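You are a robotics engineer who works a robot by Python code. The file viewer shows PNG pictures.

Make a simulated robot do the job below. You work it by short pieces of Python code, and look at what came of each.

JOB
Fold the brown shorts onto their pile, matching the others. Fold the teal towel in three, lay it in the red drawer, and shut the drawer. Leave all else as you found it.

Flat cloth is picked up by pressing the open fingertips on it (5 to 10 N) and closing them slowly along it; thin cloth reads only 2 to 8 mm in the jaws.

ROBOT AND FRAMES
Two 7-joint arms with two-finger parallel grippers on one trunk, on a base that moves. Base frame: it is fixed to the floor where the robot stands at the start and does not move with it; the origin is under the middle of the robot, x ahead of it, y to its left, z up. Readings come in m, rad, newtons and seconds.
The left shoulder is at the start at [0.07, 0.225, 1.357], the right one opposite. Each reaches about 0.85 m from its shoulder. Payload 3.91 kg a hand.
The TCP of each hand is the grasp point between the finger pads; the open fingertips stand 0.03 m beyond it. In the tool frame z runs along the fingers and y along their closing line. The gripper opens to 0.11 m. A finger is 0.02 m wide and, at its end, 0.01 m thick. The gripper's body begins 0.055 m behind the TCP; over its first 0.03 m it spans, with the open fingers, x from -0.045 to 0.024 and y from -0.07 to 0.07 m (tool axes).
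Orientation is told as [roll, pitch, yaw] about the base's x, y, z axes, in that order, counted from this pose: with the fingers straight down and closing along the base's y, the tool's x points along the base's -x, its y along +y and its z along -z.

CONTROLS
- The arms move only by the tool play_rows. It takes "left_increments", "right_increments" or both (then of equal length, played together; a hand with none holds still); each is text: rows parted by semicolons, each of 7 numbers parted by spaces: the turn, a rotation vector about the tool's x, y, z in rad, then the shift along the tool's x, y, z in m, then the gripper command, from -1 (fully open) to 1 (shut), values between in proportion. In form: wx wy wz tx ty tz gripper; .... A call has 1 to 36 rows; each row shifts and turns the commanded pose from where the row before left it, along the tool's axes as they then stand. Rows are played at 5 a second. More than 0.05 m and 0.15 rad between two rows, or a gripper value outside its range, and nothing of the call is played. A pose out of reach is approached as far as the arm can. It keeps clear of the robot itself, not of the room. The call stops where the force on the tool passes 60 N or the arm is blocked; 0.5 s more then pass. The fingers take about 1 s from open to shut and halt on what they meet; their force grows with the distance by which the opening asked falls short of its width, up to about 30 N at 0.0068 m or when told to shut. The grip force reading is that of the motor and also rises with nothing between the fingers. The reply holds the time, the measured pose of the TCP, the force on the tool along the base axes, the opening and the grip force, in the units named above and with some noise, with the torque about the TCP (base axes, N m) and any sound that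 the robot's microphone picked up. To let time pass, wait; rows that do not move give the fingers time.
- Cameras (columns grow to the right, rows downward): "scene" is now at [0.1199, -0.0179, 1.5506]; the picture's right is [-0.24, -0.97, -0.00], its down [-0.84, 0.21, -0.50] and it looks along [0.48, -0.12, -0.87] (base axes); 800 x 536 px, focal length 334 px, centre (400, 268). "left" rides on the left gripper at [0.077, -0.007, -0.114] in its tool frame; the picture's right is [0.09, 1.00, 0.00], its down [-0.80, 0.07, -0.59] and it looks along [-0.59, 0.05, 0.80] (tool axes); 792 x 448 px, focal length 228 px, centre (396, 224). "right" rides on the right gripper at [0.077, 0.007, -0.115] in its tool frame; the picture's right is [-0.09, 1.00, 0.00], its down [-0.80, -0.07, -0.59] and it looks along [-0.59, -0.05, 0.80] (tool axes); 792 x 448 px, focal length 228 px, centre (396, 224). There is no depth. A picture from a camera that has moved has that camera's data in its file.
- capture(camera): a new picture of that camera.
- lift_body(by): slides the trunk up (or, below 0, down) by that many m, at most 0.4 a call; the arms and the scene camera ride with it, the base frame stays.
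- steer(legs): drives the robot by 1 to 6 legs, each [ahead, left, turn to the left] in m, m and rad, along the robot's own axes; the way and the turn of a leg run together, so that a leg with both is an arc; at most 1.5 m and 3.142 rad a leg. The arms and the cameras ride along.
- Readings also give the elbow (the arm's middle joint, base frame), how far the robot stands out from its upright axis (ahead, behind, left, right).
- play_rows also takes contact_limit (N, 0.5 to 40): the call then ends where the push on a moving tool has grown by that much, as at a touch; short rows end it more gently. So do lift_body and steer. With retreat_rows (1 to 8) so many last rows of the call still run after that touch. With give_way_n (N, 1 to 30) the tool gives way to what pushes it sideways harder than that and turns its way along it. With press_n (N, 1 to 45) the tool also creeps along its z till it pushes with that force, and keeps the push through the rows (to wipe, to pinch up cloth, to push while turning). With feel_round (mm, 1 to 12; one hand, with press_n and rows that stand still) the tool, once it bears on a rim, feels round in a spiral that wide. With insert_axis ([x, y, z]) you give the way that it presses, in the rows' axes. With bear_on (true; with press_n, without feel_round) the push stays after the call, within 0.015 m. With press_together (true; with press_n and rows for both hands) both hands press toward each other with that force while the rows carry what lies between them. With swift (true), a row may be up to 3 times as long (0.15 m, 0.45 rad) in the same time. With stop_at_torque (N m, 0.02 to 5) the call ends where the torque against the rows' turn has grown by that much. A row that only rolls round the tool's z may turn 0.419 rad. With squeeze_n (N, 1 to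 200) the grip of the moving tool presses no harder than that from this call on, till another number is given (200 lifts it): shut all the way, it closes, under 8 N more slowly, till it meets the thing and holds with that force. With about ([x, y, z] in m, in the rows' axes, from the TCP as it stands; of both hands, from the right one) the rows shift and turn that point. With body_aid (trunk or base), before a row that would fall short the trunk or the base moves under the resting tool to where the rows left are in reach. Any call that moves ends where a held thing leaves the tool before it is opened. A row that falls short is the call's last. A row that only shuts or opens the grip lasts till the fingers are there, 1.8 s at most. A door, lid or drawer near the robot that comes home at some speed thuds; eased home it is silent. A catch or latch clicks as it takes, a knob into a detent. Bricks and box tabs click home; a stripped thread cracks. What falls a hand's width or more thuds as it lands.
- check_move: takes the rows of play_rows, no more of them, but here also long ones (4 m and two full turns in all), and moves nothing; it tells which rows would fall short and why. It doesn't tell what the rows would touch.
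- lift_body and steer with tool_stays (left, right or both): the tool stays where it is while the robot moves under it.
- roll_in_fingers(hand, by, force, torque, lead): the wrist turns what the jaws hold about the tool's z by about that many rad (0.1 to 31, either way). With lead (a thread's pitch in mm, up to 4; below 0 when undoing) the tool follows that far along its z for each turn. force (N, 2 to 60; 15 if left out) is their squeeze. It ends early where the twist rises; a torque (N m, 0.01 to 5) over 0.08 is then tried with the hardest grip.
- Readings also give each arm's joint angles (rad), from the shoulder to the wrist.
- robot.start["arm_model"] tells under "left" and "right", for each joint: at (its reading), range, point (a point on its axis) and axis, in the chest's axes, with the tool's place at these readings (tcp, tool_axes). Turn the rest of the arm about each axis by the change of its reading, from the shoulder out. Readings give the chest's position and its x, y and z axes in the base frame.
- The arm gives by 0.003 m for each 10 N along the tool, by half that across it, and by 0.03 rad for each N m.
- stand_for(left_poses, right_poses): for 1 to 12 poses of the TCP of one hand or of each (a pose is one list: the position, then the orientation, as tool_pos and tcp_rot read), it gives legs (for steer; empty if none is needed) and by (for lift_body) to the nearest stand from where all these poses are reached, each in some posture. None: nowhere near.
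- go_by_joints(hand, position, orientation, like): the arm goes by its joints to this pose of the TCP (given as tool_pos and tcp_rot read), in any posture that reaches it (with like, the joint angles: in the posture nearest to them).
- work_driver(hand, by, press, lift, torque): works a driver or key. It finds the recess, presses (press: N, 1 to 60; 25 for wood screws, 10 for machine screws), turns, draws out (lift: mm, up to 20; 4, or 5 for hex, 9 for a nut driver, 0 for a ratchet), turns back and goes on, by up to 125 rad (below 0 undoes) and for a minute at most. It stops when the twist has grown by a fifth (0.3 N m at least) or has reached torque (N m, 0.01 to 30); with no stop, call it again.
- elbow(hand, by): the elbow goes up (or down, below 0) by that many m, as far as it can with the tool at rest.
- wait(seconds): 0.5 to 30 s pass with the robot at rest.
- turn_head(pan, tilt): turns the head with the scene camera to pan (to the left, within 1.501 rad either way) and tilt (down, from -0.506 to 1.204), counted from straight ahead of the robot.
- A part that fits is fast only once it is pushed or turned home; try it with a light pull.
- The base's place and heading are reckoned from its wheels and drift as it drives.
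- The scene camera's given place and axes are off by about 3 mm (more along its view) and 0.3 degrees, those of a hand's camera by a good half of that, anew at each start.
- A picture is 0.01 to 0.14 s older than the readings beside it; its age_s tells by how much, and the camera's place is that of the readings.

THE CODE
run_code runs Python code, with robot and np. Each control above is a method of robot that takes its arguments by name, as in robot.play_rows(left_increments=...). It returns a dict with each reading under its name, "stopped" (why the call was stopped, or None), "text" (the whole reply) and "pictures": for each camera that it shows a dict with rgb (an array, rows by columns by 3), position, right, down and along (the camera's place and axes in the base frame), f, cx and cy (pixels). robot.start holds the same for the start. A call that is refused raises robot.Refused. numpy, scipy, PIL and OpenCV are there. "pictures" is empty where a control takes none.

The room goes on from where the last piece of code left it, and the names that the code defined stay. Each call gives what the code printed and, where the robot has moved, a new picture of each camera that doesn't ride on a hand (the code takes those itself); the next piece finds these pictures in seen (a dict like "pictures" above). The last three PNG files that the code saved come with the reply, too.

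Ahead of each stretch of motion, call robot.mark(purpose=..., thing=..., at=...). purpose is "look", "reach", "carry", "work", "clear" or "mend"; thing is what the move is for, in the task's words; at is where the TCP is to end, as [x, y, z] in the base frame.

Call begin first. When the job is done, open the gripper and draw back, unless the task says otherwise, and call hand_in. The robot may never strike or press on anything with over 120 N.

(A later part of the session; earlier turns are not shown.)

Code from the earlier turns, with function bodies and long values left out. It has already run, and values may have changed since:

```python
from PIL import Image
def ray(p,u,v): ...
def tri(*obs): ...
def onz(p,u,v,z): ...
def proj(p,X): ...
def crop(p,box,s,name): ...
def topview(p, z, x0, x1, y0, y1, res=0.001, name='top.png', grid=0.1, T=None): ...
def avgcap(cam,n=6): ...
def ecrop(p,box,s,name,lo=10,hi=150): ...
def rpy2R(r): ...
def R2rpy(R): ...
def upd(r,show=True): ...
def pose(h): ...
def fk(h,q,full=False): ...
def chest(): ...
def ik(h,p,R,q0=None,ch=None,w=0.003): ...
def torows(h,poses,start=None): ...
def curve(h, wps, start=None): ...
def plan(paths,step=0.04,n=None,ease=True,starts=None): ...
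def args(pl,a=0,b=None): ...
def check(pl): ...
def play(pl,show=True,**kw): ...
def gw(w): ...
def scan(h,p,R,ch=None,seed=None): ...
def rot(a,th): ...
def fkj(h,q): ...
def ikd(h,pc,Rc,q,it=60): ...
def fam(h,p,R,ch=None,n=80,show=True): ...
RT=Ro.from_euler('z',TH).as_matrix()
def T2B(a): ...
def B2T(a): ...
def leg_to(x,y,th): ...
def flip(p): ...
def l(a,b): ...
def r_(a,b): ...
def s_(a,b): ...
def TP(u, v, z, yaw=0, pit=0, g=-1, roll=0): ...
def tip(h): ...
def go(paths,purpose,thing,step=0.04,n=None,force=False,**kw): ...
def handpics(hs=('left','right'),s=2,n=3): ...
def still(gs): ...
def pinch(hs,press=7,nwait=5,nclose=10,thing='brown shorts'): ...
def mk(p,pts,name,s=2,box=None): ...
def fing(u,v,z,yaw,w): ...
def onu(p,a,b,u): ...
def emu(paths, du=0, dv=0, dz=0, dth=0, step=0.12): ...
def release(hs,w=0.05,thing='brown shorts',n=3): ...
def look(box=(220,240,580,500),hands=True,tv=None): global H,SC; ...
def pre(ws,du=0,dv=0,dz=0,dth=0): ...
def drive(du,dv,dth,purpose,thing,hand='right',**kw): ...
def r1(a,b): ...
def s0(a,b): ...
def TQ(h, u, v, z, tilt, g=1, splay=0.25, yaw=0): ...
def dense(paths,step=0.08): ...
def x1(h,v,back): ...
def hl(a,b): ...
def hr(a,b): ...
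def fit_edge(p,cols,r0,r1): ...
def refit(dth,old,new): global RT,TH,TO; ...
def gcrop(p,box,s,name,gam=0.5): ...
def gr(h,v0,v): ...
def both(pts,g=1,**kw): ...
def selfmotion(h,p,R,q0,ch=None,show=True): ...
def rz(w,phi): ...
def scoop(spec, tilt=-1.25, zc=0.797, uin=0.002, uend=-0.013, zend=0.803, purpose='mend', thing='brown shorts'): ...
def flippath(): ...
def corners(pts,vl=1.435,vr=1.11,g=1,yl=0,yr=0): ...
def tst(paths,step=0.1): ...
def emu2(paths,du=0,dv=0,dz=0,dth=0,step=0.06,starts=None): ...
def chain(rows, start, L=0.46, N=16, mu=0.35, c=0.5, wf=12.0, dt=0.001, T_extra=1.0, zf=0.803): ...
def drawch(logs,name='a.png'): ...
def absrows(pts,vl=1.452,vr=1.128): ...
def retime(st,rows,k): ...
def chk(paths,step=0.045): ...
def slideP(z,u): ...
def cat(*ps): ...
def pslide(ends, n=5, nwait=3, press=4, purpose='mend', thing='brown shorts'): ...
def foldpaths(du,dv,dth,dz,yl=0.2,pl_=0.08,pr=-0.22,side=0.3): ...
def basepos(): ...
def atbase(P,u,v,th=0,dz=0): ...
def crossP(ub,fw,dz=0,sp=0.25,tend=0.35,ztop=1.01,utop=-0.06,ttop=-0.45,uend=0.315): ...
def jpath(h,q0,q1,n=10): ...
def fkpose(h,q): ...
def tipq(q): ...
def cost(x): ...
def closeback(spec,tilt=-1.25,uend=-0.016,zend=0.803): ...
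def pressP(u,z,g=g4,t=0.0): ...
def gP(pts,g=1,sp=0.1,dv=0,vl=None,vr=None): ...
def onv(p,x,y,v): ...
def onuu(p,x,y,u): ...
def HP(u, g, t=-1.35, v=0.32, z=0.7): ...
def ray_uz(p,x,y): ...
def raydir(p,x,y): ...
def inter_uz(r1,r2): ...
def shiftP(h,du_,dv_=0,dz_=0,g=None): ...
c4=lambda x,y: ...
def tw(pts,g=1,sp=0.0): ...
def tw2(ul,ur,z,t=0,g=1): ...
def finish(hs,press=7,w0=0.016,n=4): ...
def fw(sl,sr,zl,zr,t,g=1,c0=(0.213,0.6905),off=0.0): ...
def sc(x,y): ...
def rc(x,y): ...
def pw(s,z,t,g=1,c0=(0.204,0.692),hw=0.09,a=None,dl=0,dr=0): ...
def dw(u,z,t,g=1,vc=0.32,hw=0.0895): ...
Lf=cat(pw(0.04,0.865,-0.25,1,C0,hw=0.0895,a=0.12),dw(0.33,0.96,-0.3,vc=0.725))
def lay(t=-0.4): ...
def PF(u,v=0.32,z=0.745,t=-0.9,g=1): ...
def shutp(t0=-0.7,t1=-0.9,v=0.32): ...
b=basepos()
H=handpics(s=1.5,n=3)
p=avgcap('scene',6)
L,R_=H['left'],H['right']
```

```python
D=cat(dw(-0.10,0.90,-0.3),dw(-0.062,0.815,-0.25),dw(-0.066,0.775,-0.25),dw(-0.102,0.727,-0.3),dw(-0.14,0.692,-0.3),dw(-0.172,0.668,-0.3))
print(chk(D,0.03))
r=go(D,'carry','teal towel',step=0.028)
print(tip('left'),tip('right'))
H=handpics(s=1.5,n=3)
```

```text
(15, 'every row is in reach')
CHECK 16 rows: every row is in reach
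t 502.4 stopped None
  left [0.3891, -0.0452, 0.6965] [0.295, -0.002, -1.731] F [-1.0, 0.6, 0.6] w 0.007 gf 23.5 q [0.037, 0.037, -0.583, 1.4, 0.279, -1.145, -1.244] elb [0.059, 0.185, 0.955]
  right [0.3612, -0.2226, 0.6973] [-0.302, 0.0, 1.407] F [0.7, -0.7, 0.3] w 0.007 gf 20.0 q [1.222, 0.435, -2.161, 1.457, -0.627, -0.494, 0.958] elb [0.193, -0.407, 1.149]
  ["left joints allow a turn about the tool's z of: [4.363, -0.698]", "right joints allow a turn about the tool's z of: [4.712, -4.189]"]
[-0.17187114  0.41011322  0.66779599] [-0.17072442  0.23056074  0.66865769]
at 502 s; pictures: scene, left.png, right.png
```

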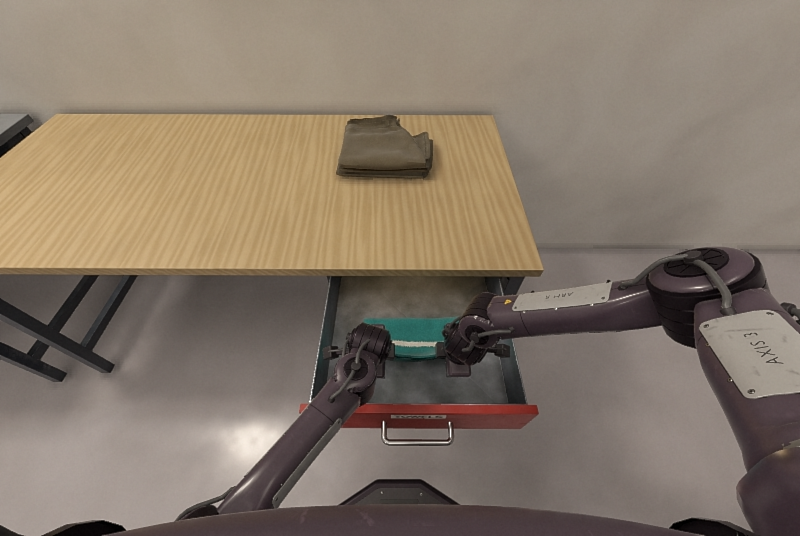

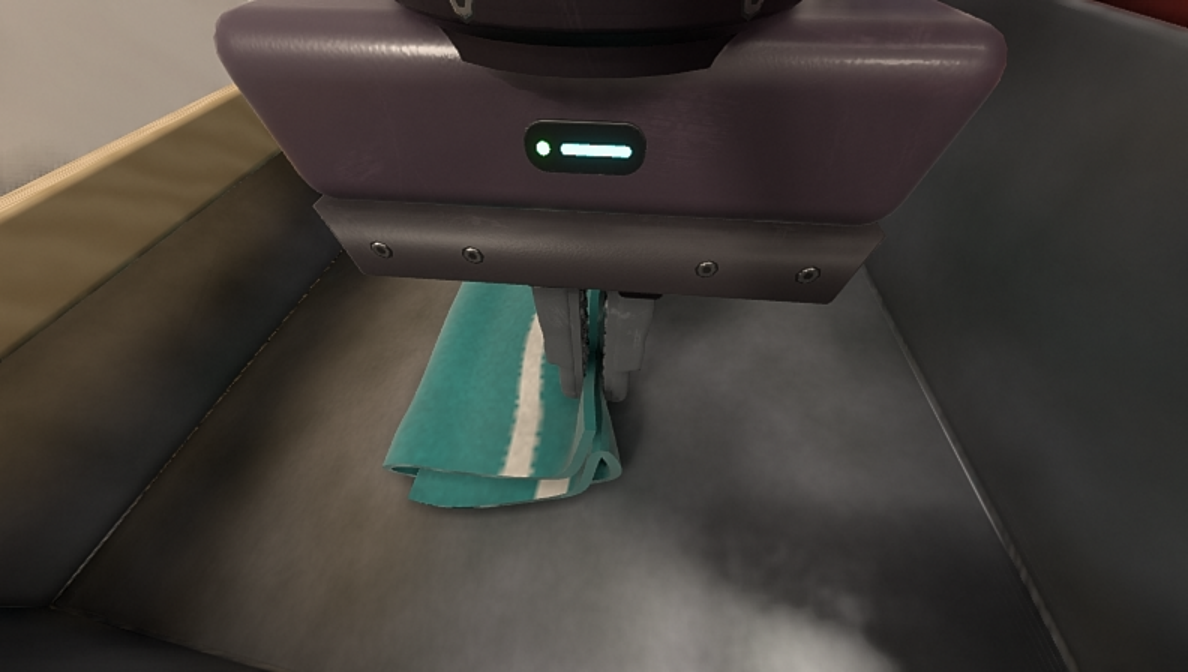

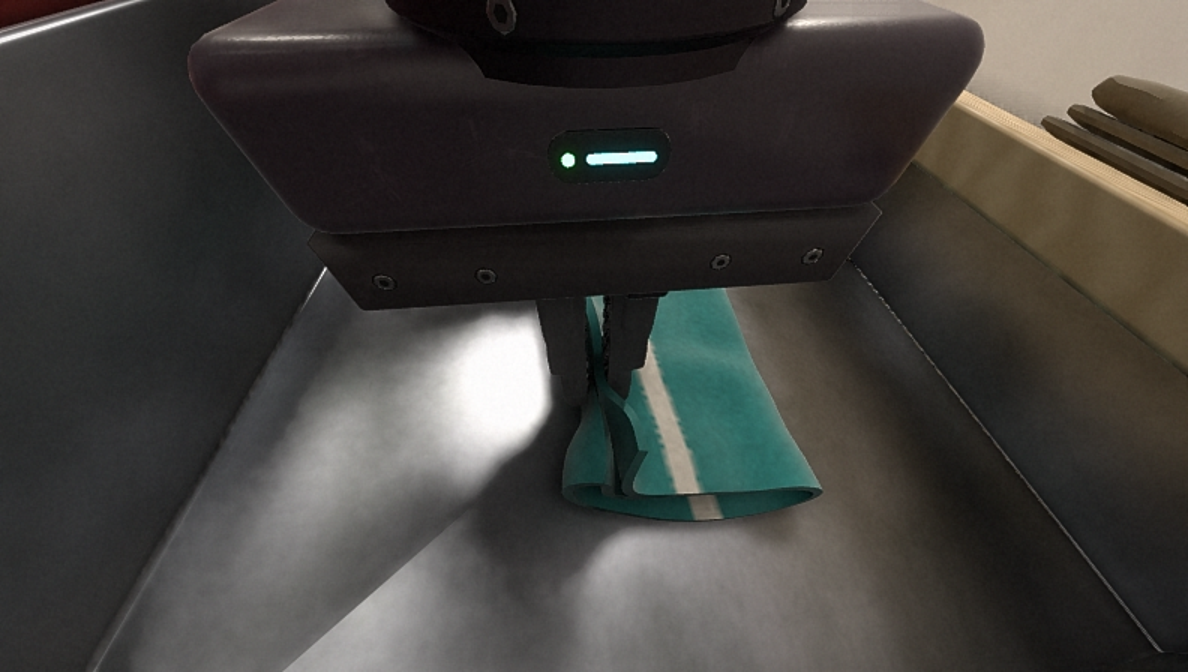

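```python
release(['left','right'],0.035,thing='teal towel',n=2)
g35=gw(0.035)
U=cat(dw(-0.19,0.676,-0.22,g35),dw(-0.205,0.69,-0.15,g35),dw(-0.205,0.73,-0.15,g35))
r=go(U,'clear','teal towel',step=0.02)
H=handpics(s=1.5,n=3)
p=avgcap('scene',6)
topview(p,0.66,-0.32,0.08,0.08,0.56,res=0.0005,name='top.png',grid=0.05,T=T2B);
```

```text
[('left', 0.0351), ('right', 0.0351)] None
CHECK 7 rows: every row is in reach
t 505.3 stopped None
  left [0.36, -0.0405, 0.7588] [0.154, 0.002, -1.731] F [-1.2, 0.7, -0.7] w 0.0351 gf 0.1 q [0.012, 0.066, -0.588, 1.63, 0.274, -1.471, -1.244] elb [0.054, 0.195, 0.955]
  right [0.3318, -0.2187, 0.7591] [-0.152, -0.005, 1.414] F [-0.1, -0.8, -1.1] w 0.0351 gf 0.1 q [1.339, 0.525, -2.079, 1.656, -0.881, -0.384, 1.07] elb [0.19, -0.43, 1.184]
  ["left joints allow a turn about the tool's z of: [4.538, -1.745]", "right joints allow a turn about the tool's z of: [5.411, -4.363]"]
at 505 s; pictures: scene, left.png, right.png, top.png
```

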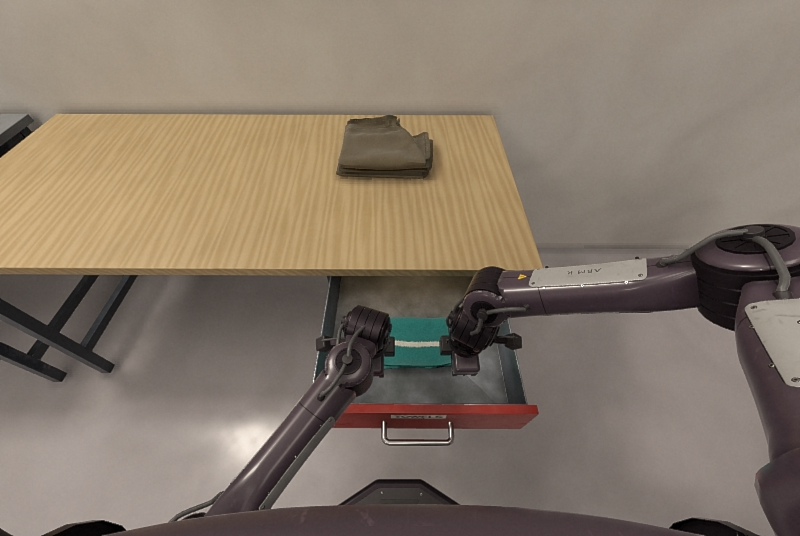

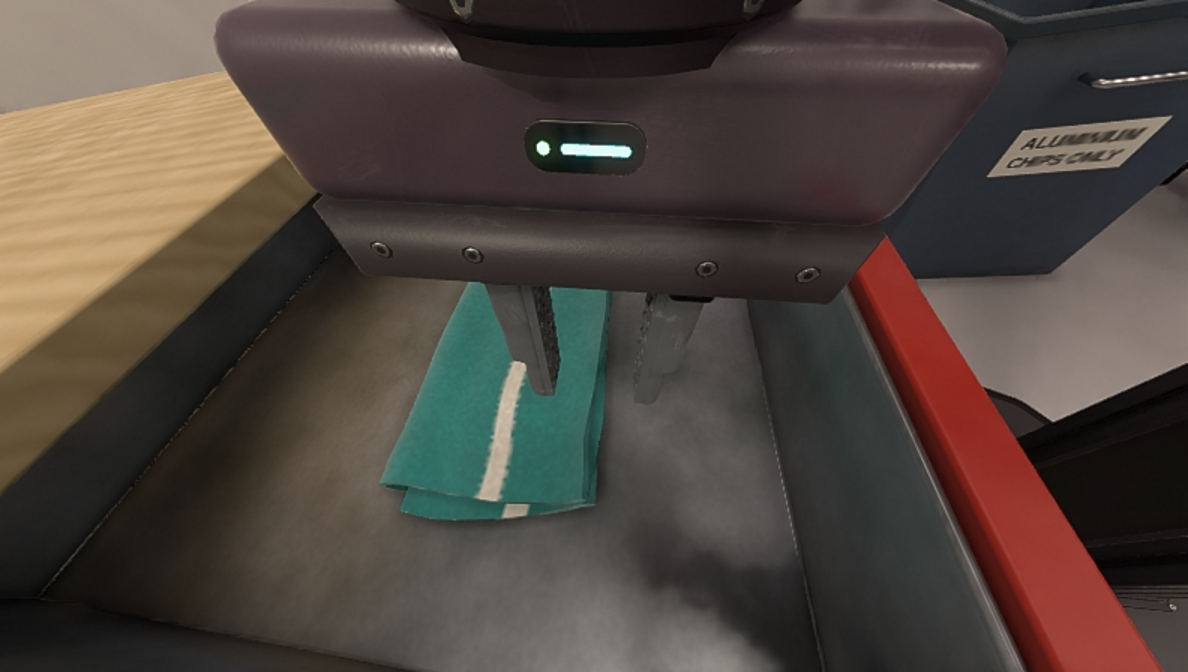

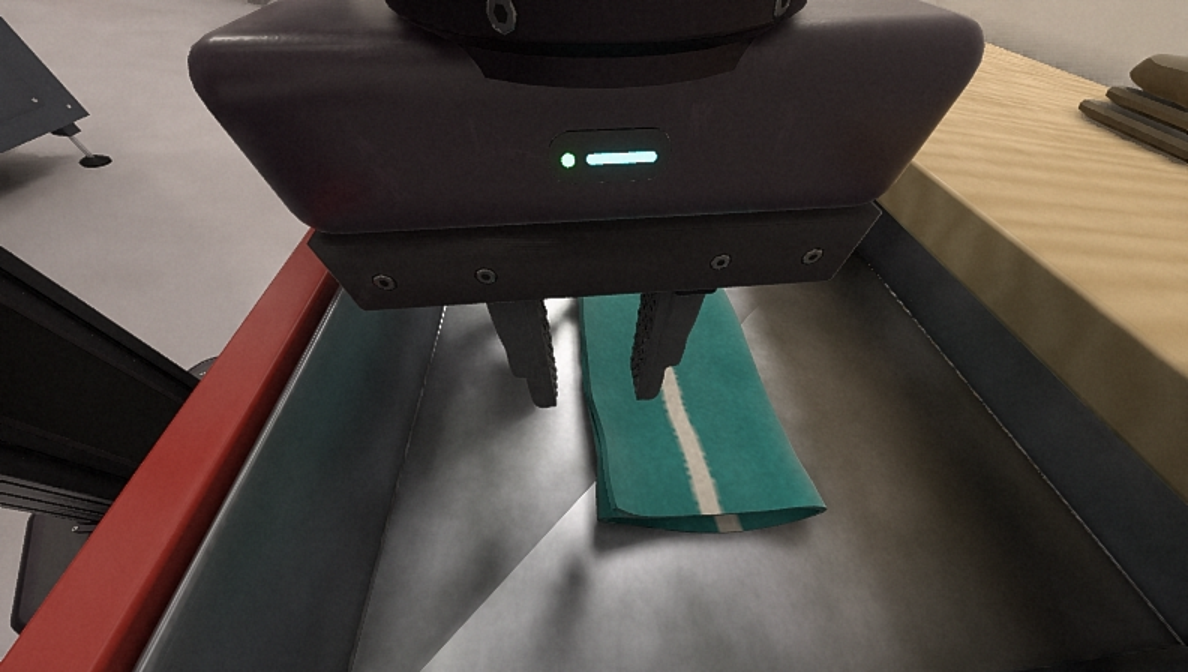

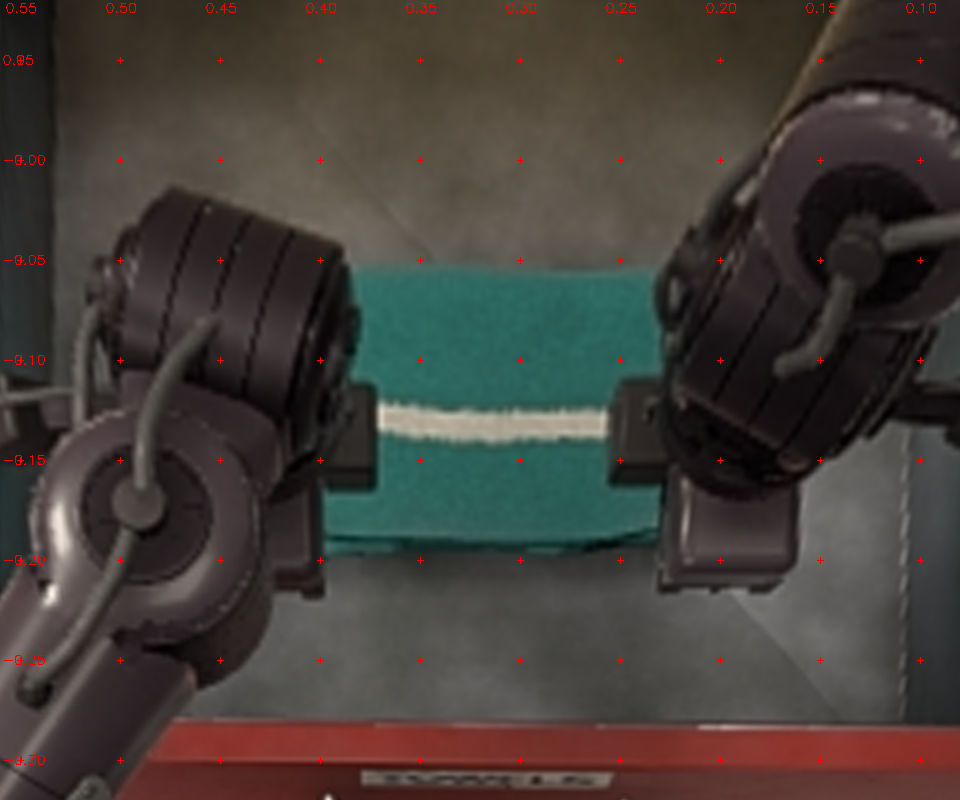

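```python
def toface(v,t0):
    return {'left':[TQ('left',-0.205,0.42,0.81,-0.2,gw(0.05),splay=0.0),TQ('left',-0.22,0.50,0.87,-0.3,gw(0.07),splay=0.0),TQ('left',-0.24,0.58,0.90,-0.35,gw(0.09),splay=0.0),TQ('left',-0.25,0.62,0.91,-0.35,-1,splay=0.0)],
     'right':[TQ('right',-0.22,0.235,0.80,-0.25,gw(0.02),splay=0.0),TQ('right',-0.305,0.5*(v+0.235),0.822,t0*0.7,1,splay=0.0),TQ('right',-0.362,v,0.795,t0,1,splay=0.0),TQ('right',-0.356,v,0.748,t0,1,splay=0.0)]}
for v,t0 in [(0.30,-0.6),(0.28,-0.6),(0.30,-0.5),(0.25,-0.6)]:
    A=toface(v,t0)
    Pp={'right':A['right']+[PF(-0.17,v,0.746,-0.8),PF(-0.005,v,0.745,-0.9)]}
    print(v,t0,chk(A,0.035),chk(Pp,0.035))
```

```text
0.3 -0.6 (12, "right hand would fall short: row 9, 10 (row 9: the arm would meet the robot's body; short by 0.017 m and 0.035 rad; another posture of the arm reaches the last pose; with body_aid the robot looks for a place from which the rows are in reach)") (21, "right hand would fall short: row 8 (row 8: the arm would meet the robot's body; short by 0.02 m and 0.052 rad; another posture of the arm reaches the last pose; with body_aid the robot looks for a place from which the rows are in reach)")
0.28 -0.6 (12, "right hand would fall short: row 9 (row 9: the arm would meet the robot's body; short by 0.013 m and 0.035 rad; another posture of the arm reaches the last pose; with body_aid the robot looks for a place from which the rows are in reach)") (21, "right hand would fall short: row 8 (row 8: the arm would meet the robot's body; short by 0.019 m and 0.052 rad; another posture of the arm reaches the last pose; with body_aid the robot looks for a place from which the rows are in reach)")
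0.3 -0.5 (12, 'every row is in reach') (21, 'every row is in reach')
0.25 -0.6 (12, "right hand would fall short: row 9 (row 9: the arm would meet the robot's body; short by 0.005 m and 0.017 rad; another posture of the arm reaches the last pose; with body_aid the robot looks for a place from which the rows are in reach)") (20, "right hand would fall short: row 8 (row 8: the arm would meet the robot's body; short by 0.013 m and 0.035 rad; another posture of the arm reaches the last pose; with body_aid the robot looks for a place from which the rows are in reach)")
at 505 s; pictures: scene
```

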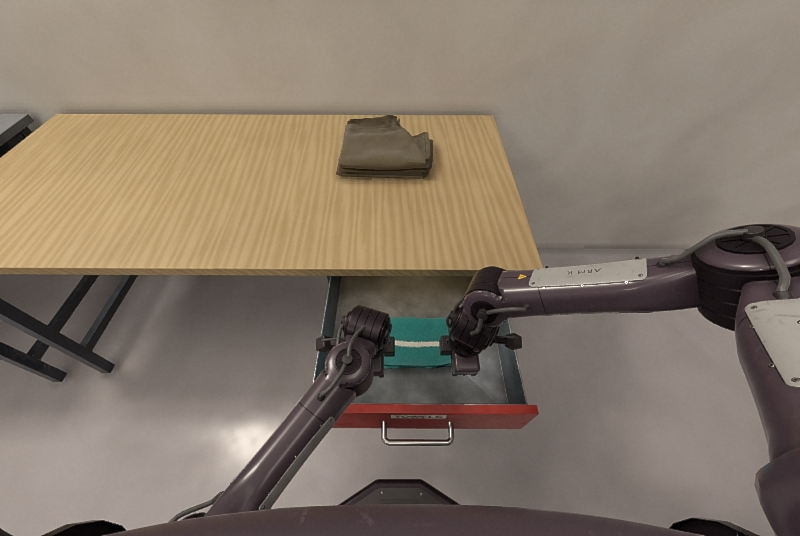

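```python
A=toface(0.30,-0.5)
A={'right':A['right'],'left':A['left']}
r=go(A,'reach','red drawer',step=0.035)
print(tip('left'),tip('right'))
H=handpics(('right',),s=1.5,n=3)
p=avgcap('scene',6)
topview(p,0.66,-0.32,0.08,0.08,0.56,res=0.0005,name='top.png',grid=0.05,T=T2B);
```

```text
CHECK 12 rows: every row is in reach
t 508.7 stopped None
  left [0.345, 0.1742, 0.9383] [0.349, -0.004, -1.731] F [-2.4, 0.6, -0.6] w 0.1099 gf 0.1 q [-0.33, 0.052, 0.024, 2.396, 0.365, -1.724, -1.911] elb [-0.042, 0.219, 0.965]
  right [0.1835, -0.1225, 0.7738] [-0.497, 0.003, 1.408] F [0.9, -0.2, -1.0] w 0.0 gf 23.0 q [1.323, -0.045, -2.403, 1.997, -1.211, -0.986, 2.182] elb [0.244, -0.275, 1.168]
  ["left joints allow a turn about the tool's z of: [1.222, -1.396]", "right joints allow a turn about the tool's z of: [5.061, -5.411]"]
[-0.24909016  0.61953197  0.91010877] [-0.35681061  0.30075126  0.74742961]
at 509 s; pictures: scene, right.png, top.png
```

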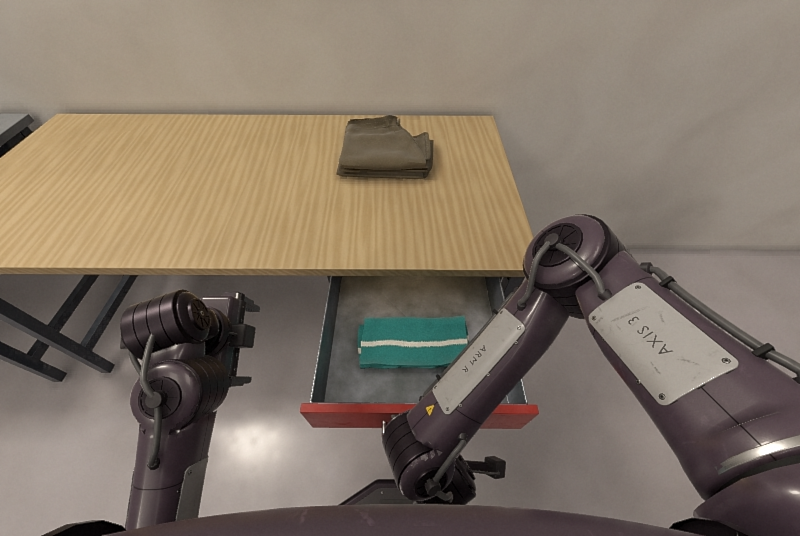

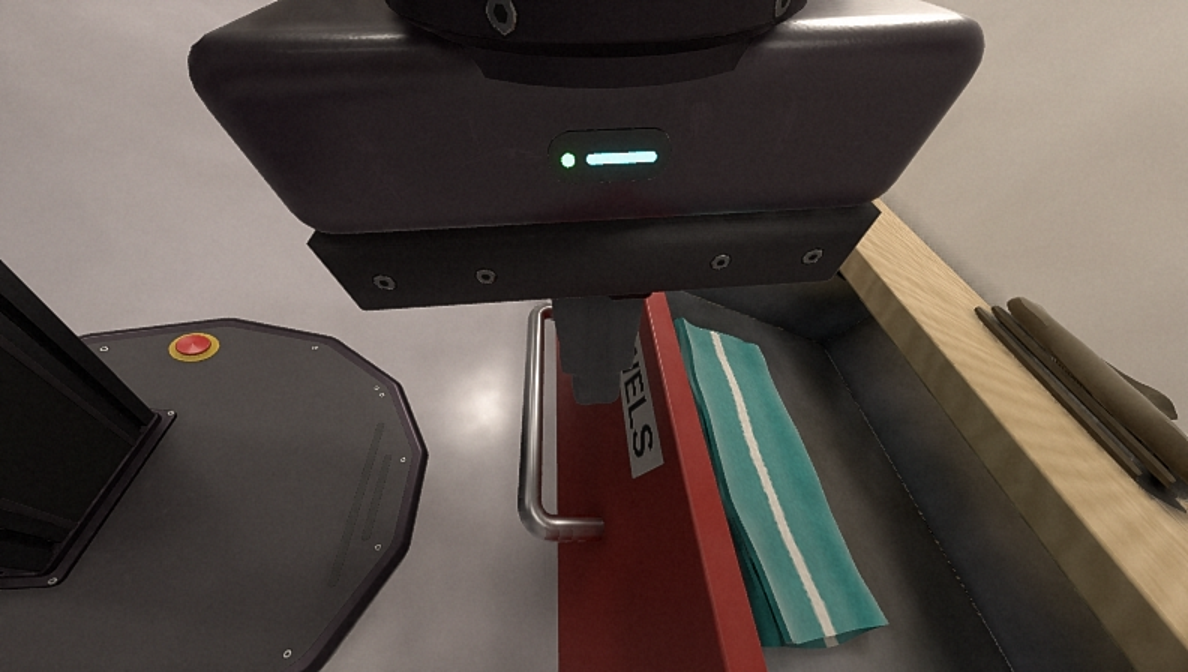

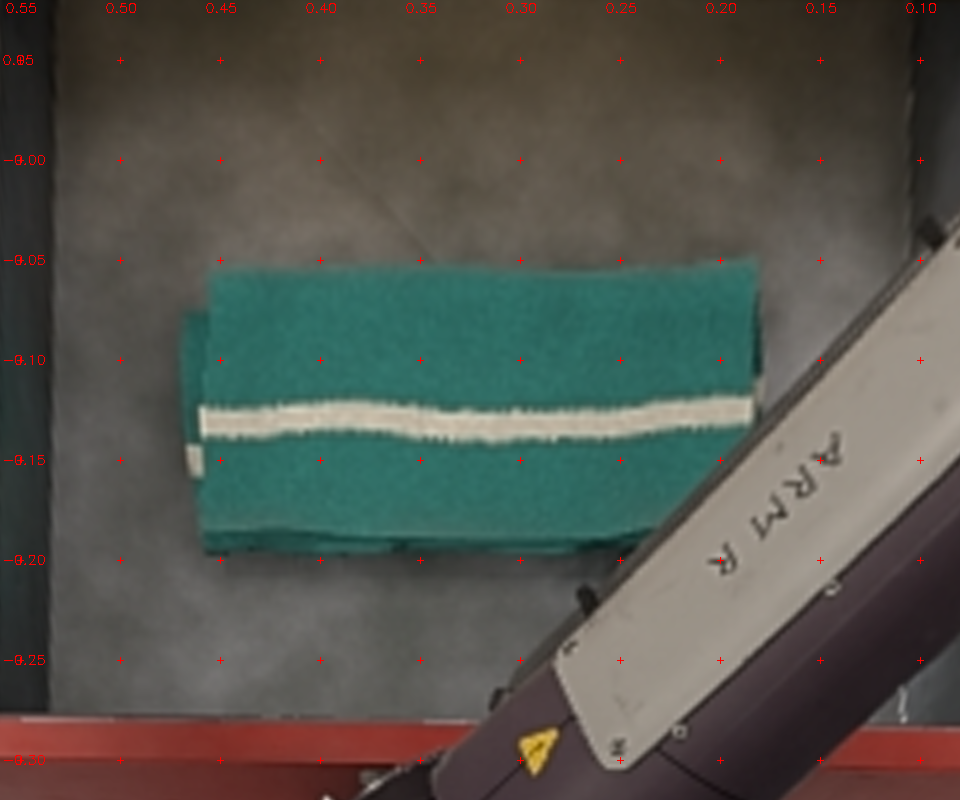

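```python
steps=[0.006,0.007,0.008,0.012,0.018]+[0.024]*10+[0.018,0.012,0.006]
us=-0.356+np.cumsum(steps);print(us[-1])
pl={'right':[PF(u,0.30,0.747,float(np.interp(u,[-0.335,-0.06],[-0.5,-0.9]))) for u in us]}
r=check(pl)
if 'every row' in r['text']:
    robot.mark(purpose='work',thing='red drawer',at=[float(x) for x in PF(-0.004,0.30,0.747,-0.9)[0]])
    r=play(pl)
print(tip('right'))
H=handpics(('right',),s=1.5,n=3)
```

```text
-0.02899999999999997
CHECK 18 rows: every row is in reach
t 512.8 stopped None
  left [0.3449, 0.1733, 0.9388] [0.349, -0.002, -1.731] F [-2.2, -0.3, 0.2] w 0.1099 gf 0.0 q [-0.332, 0.051, 0.024, 2.398, 0.365, -1.724, -1.911] elb [-0.043, 0.219, 0.965]
  right [0.4964, -0.1766, 0.7655] [-0.894, 0.009, 1.403] F [-5.4, -3.4, -4.2] w 0.0 gf 24.0 q [1.26, 0.236, -2.244, 1.309, -0.234, -0.892, 0.836] elb [0.221, -0.354, 1.153]
  ["right joints allow a turn about the tool's z of: [4.538, -4.189]"]
[-0.03020153  0.2973729   0.7467118 ]
at 513 s; pictures: scene, right.png
```

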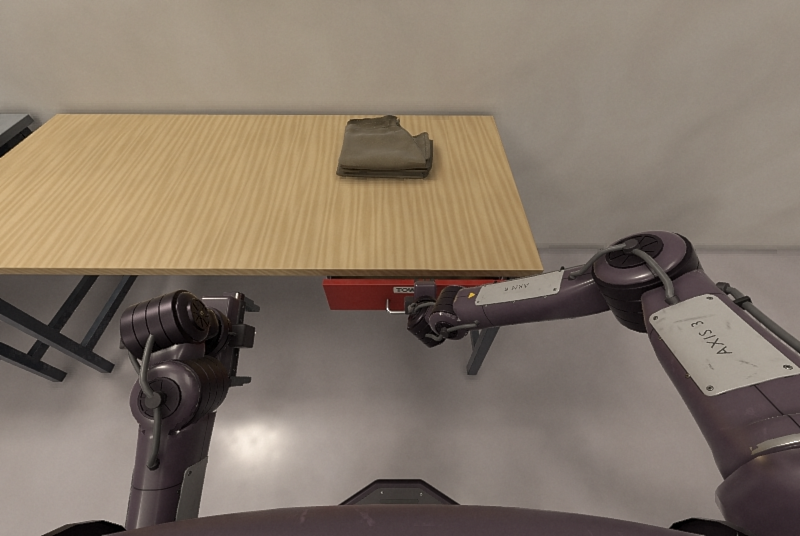

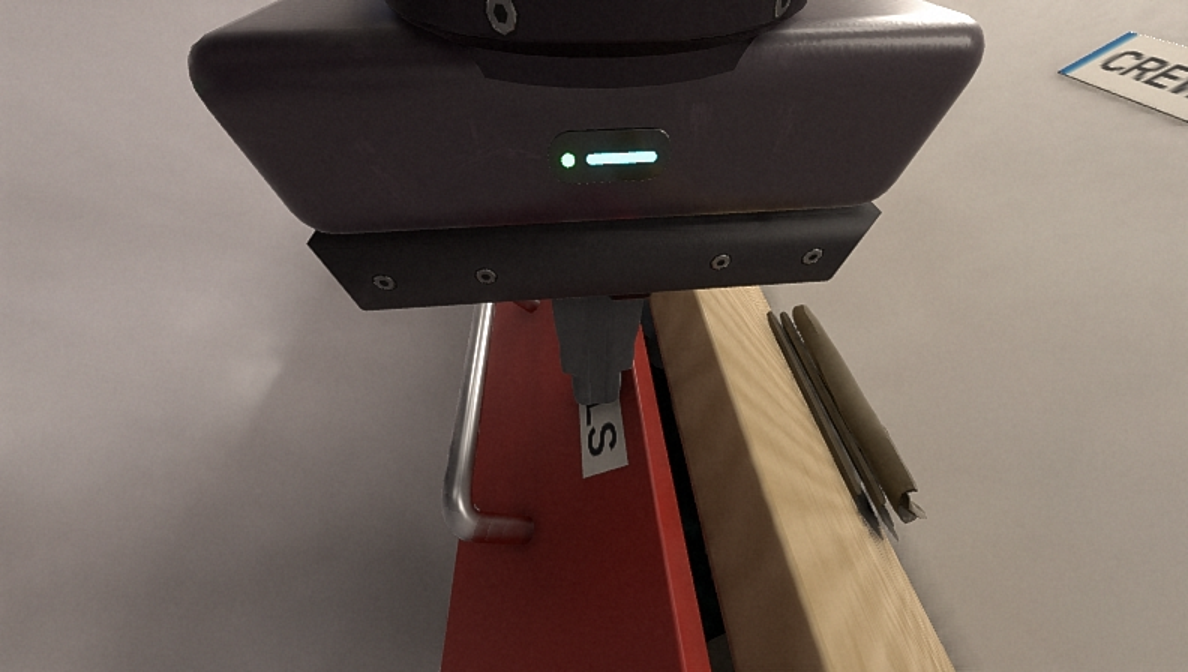

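```python
pl={'right':[shiftP('right',0.004*(i+1)) for i in range(10)]}
robot.mark(purpose='work',thing='red drawer',at=[float(x) for x in shiftP('right',0.027)[0]])
r=play(pl,contact_limit=9)
print(tip('right'))
H=handpics(('right',),s=1.5,n=3)
```

```text
t 515.1 stopped stopped in row 9 (right hand): the force on the tool changed by as much as was asked; the commanded pose now lies on the row's line, as far along as the tool got
  left [0.3447, 0.1735, 0.9387] [0.349, -0.002, -1.731] F [-2.0, 0.1, 0.2] w 0.1099 gf 0.1 q [-0.332, 0.052, 0.024, 2.398, 0.365, -1.724, -1.911] elb [-0.043, 0.219, 0.965]
  right [0.5212, -0.1808, 0.7655] [-0.895, 0.012, 1.4] F [-4.5, -0.8, -0.6] w 0.0 gf 23.7 q [1.244, 0.209, -2.22, 1.21, -0.236, -0.829, 0.808] elb [0.223, -0.346, 1.149]
  ["right joints allow a turn about the tool's z of: [4.538, -4.189]", 'heard: thud', "stopped in row 9 (right hand): the force on the tool changed by as much as was asked; the commanded pose now lies on the row's line, as far along as the tool got"]
[-0.00503176  0.29708298  0.74673579]
at 515 s; pictures: scene, right.png
```

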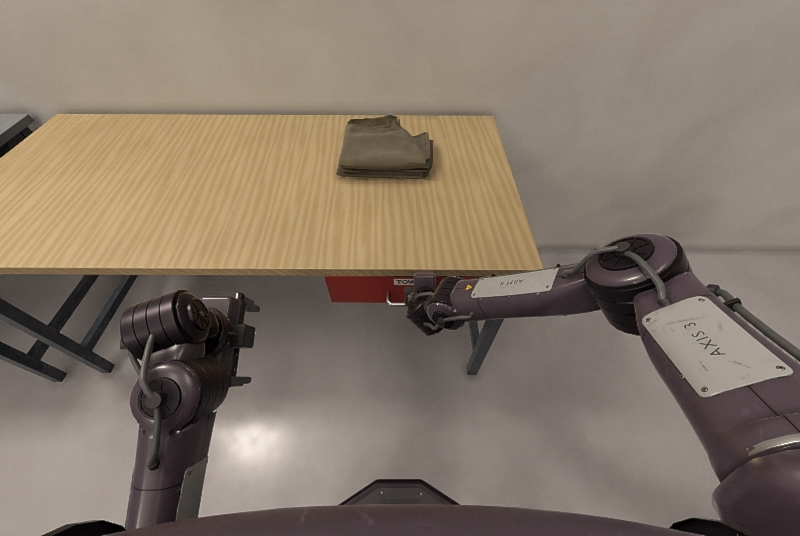

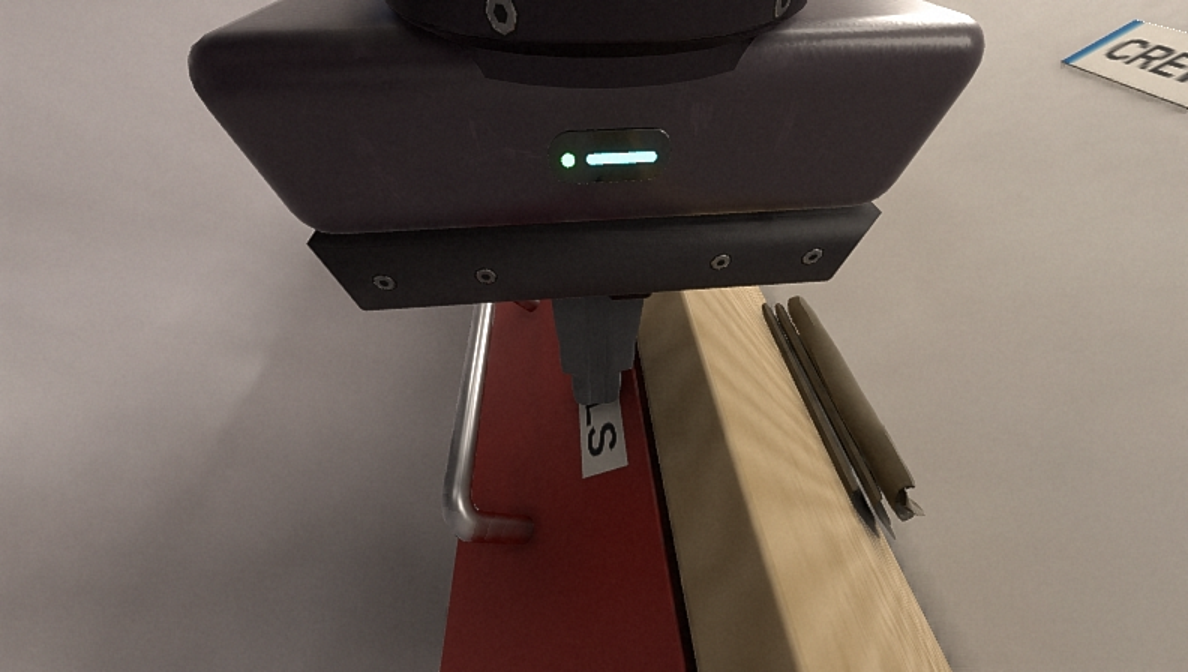

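```python
A={'right':[PF(-0.06,0.297,0.757,-0.88,1),PF(-0.14,0.25,0.81,-0.7,0.0),PF(-0.22,0.16,0.89,-0.45,-1)]}
r=go(A,'clear','red drawer',step=0.04)
p=avgcap('scene',8)
Image.fromarray(p['rgb']).resize((1600,1072),Image.BICUBIC).save('scene2.png')
ecrop(p,(300,100,560,330),5,'sh.png',10,220)
H=handpics(('right',),s=1.5,n=4)
```

```text
CHECK 10 rows: every row is in reach
t 517.5 stopped None
  left [0.345, 0.1729, 0.9384] [0.349, -0.002, -1.731] F [-2.1, -0.8, 1.3] w 0.1099 gf 0.0 q [-0.33, 0.051, 0.024, 2.396, 0.365, -1.724, -1.911] elb [-0.042, 0.219, 0.965]
  right [0.2982, -0.2859, 0.9155] [-0.456, -0.009, 1.419] F [-0.1, 0.5, -1.3] w 0.1099 gf 0.1 q [1.557, 1.058, -1.955, 2.272, -1.03, -0.665, 1.054] elb [0.076, -0.53, 1.246]
  ["right joints allow a turn about the tool's z of: [1.92, -4.189]"]
at 517 s; pictures: scene, scene2.png, sh.png, right.png
```

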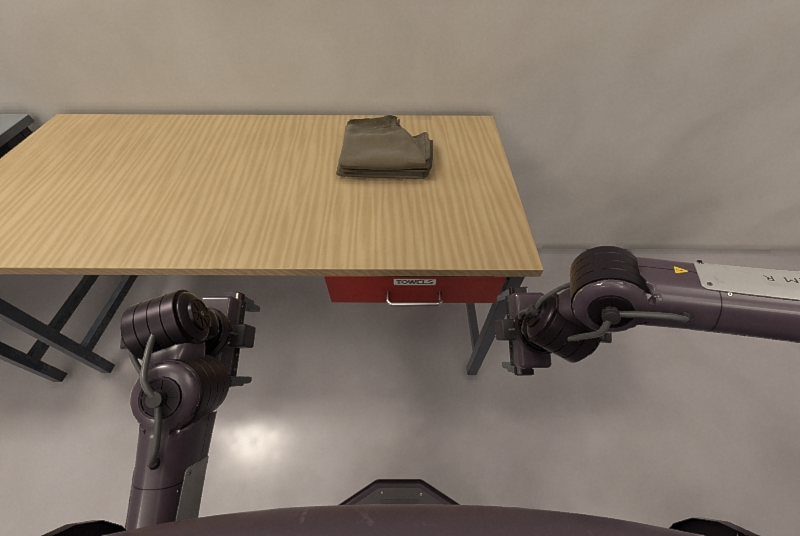

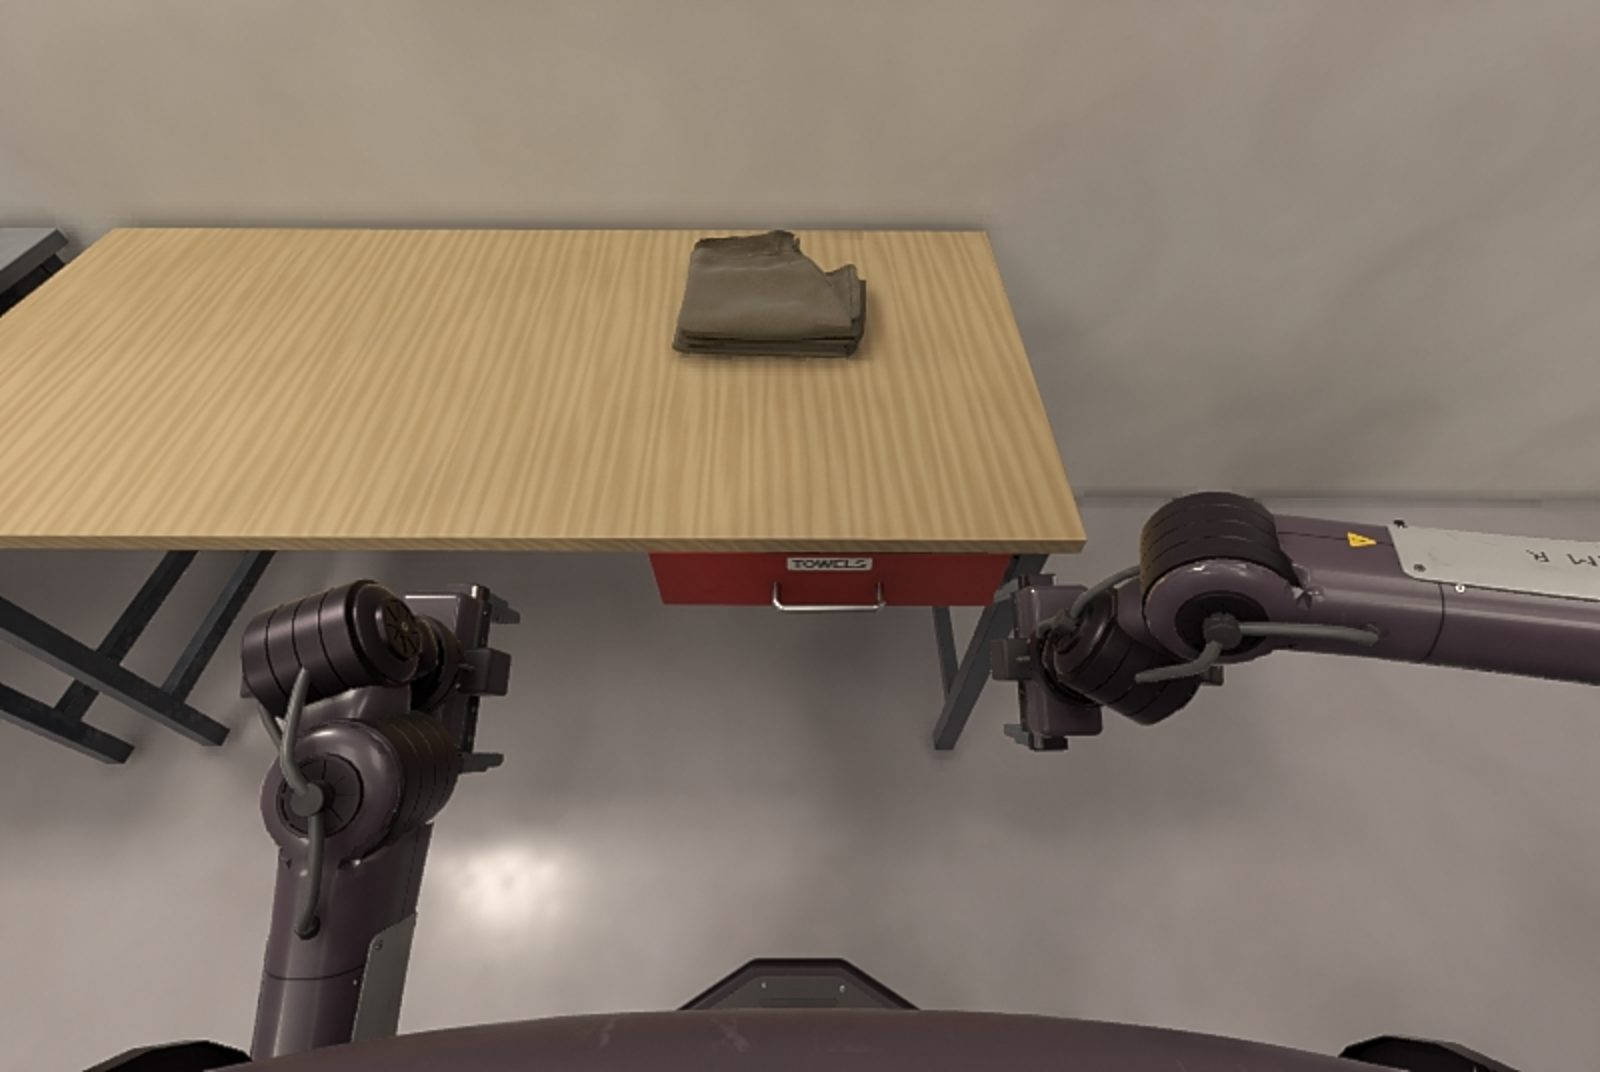

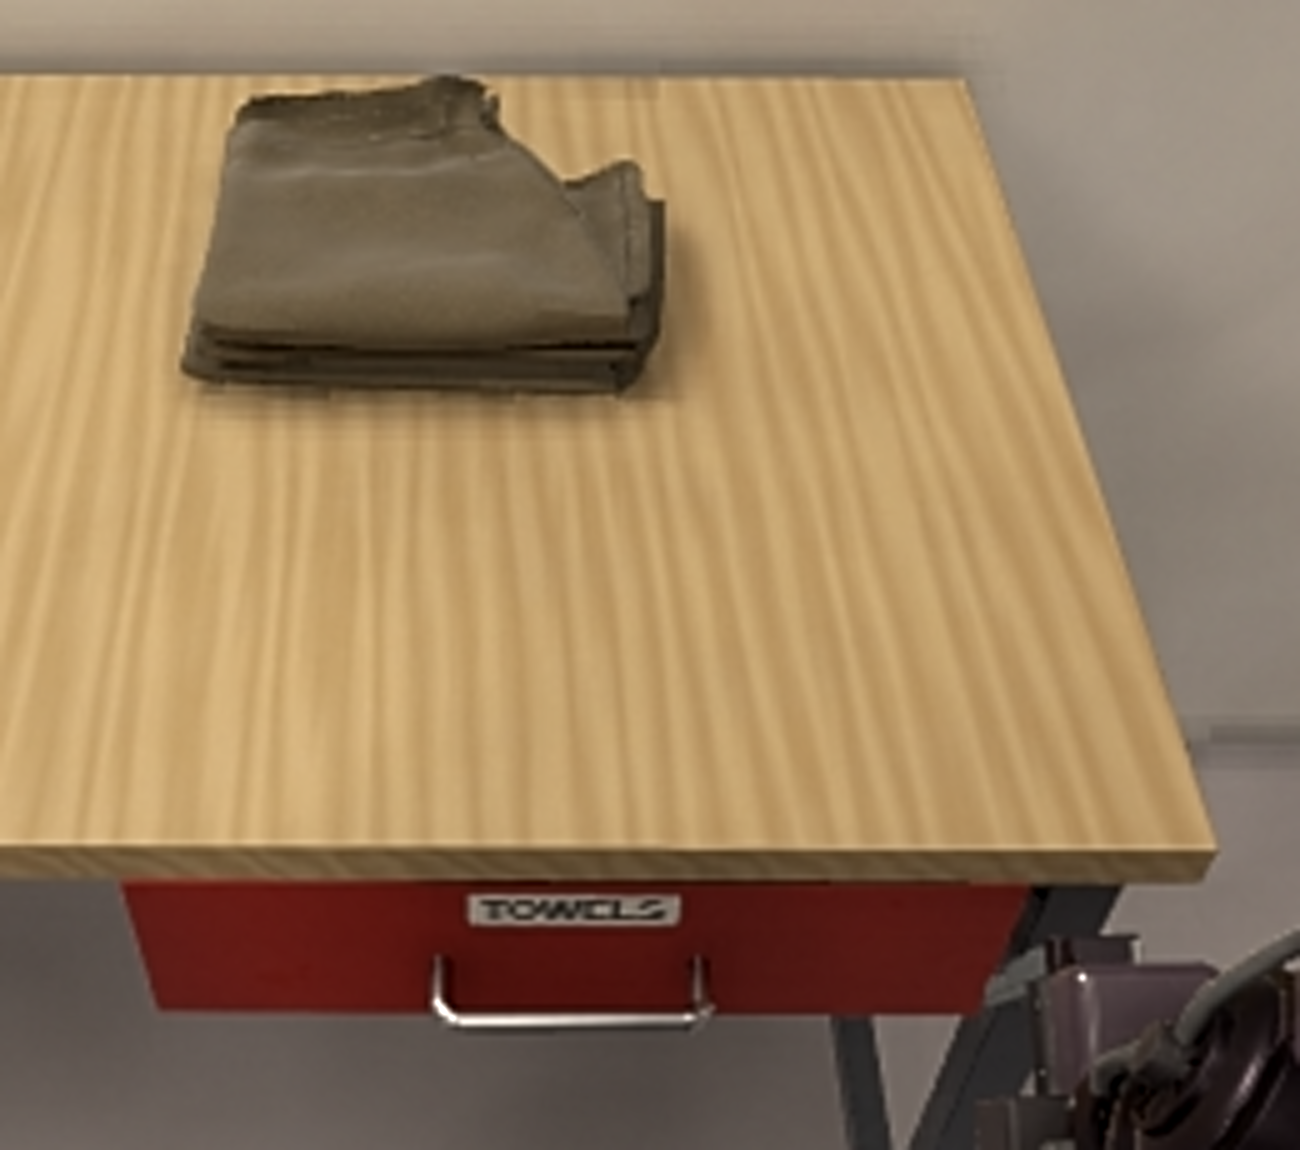

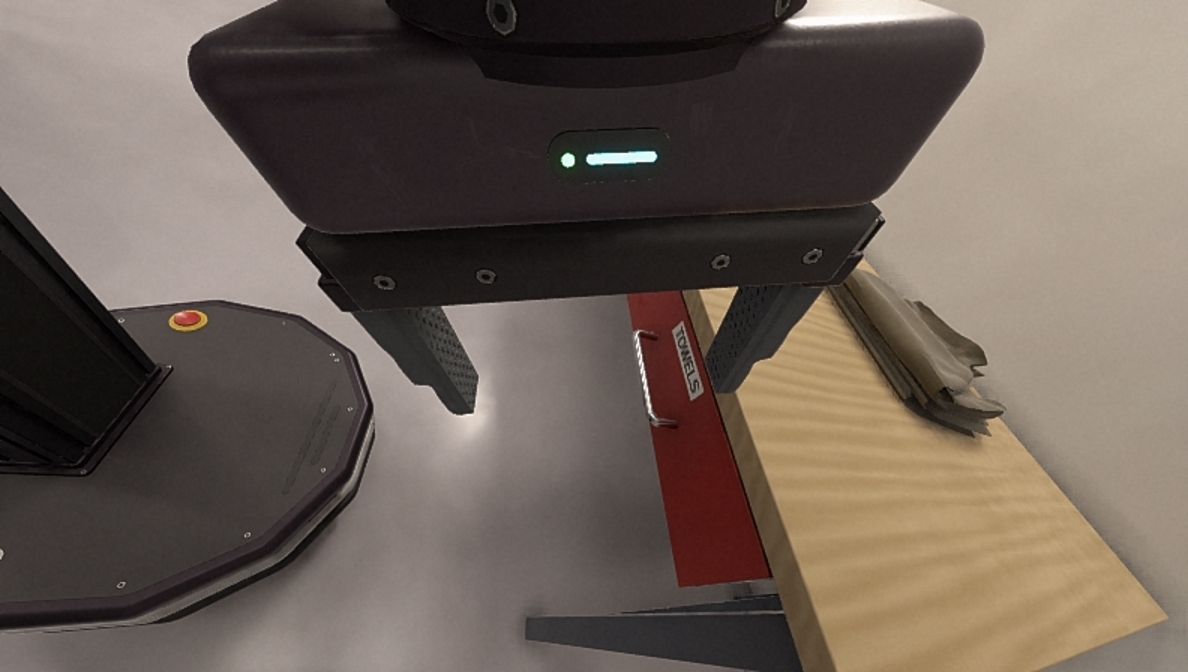

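Request:
hand_in()

```text
Handed in.
```

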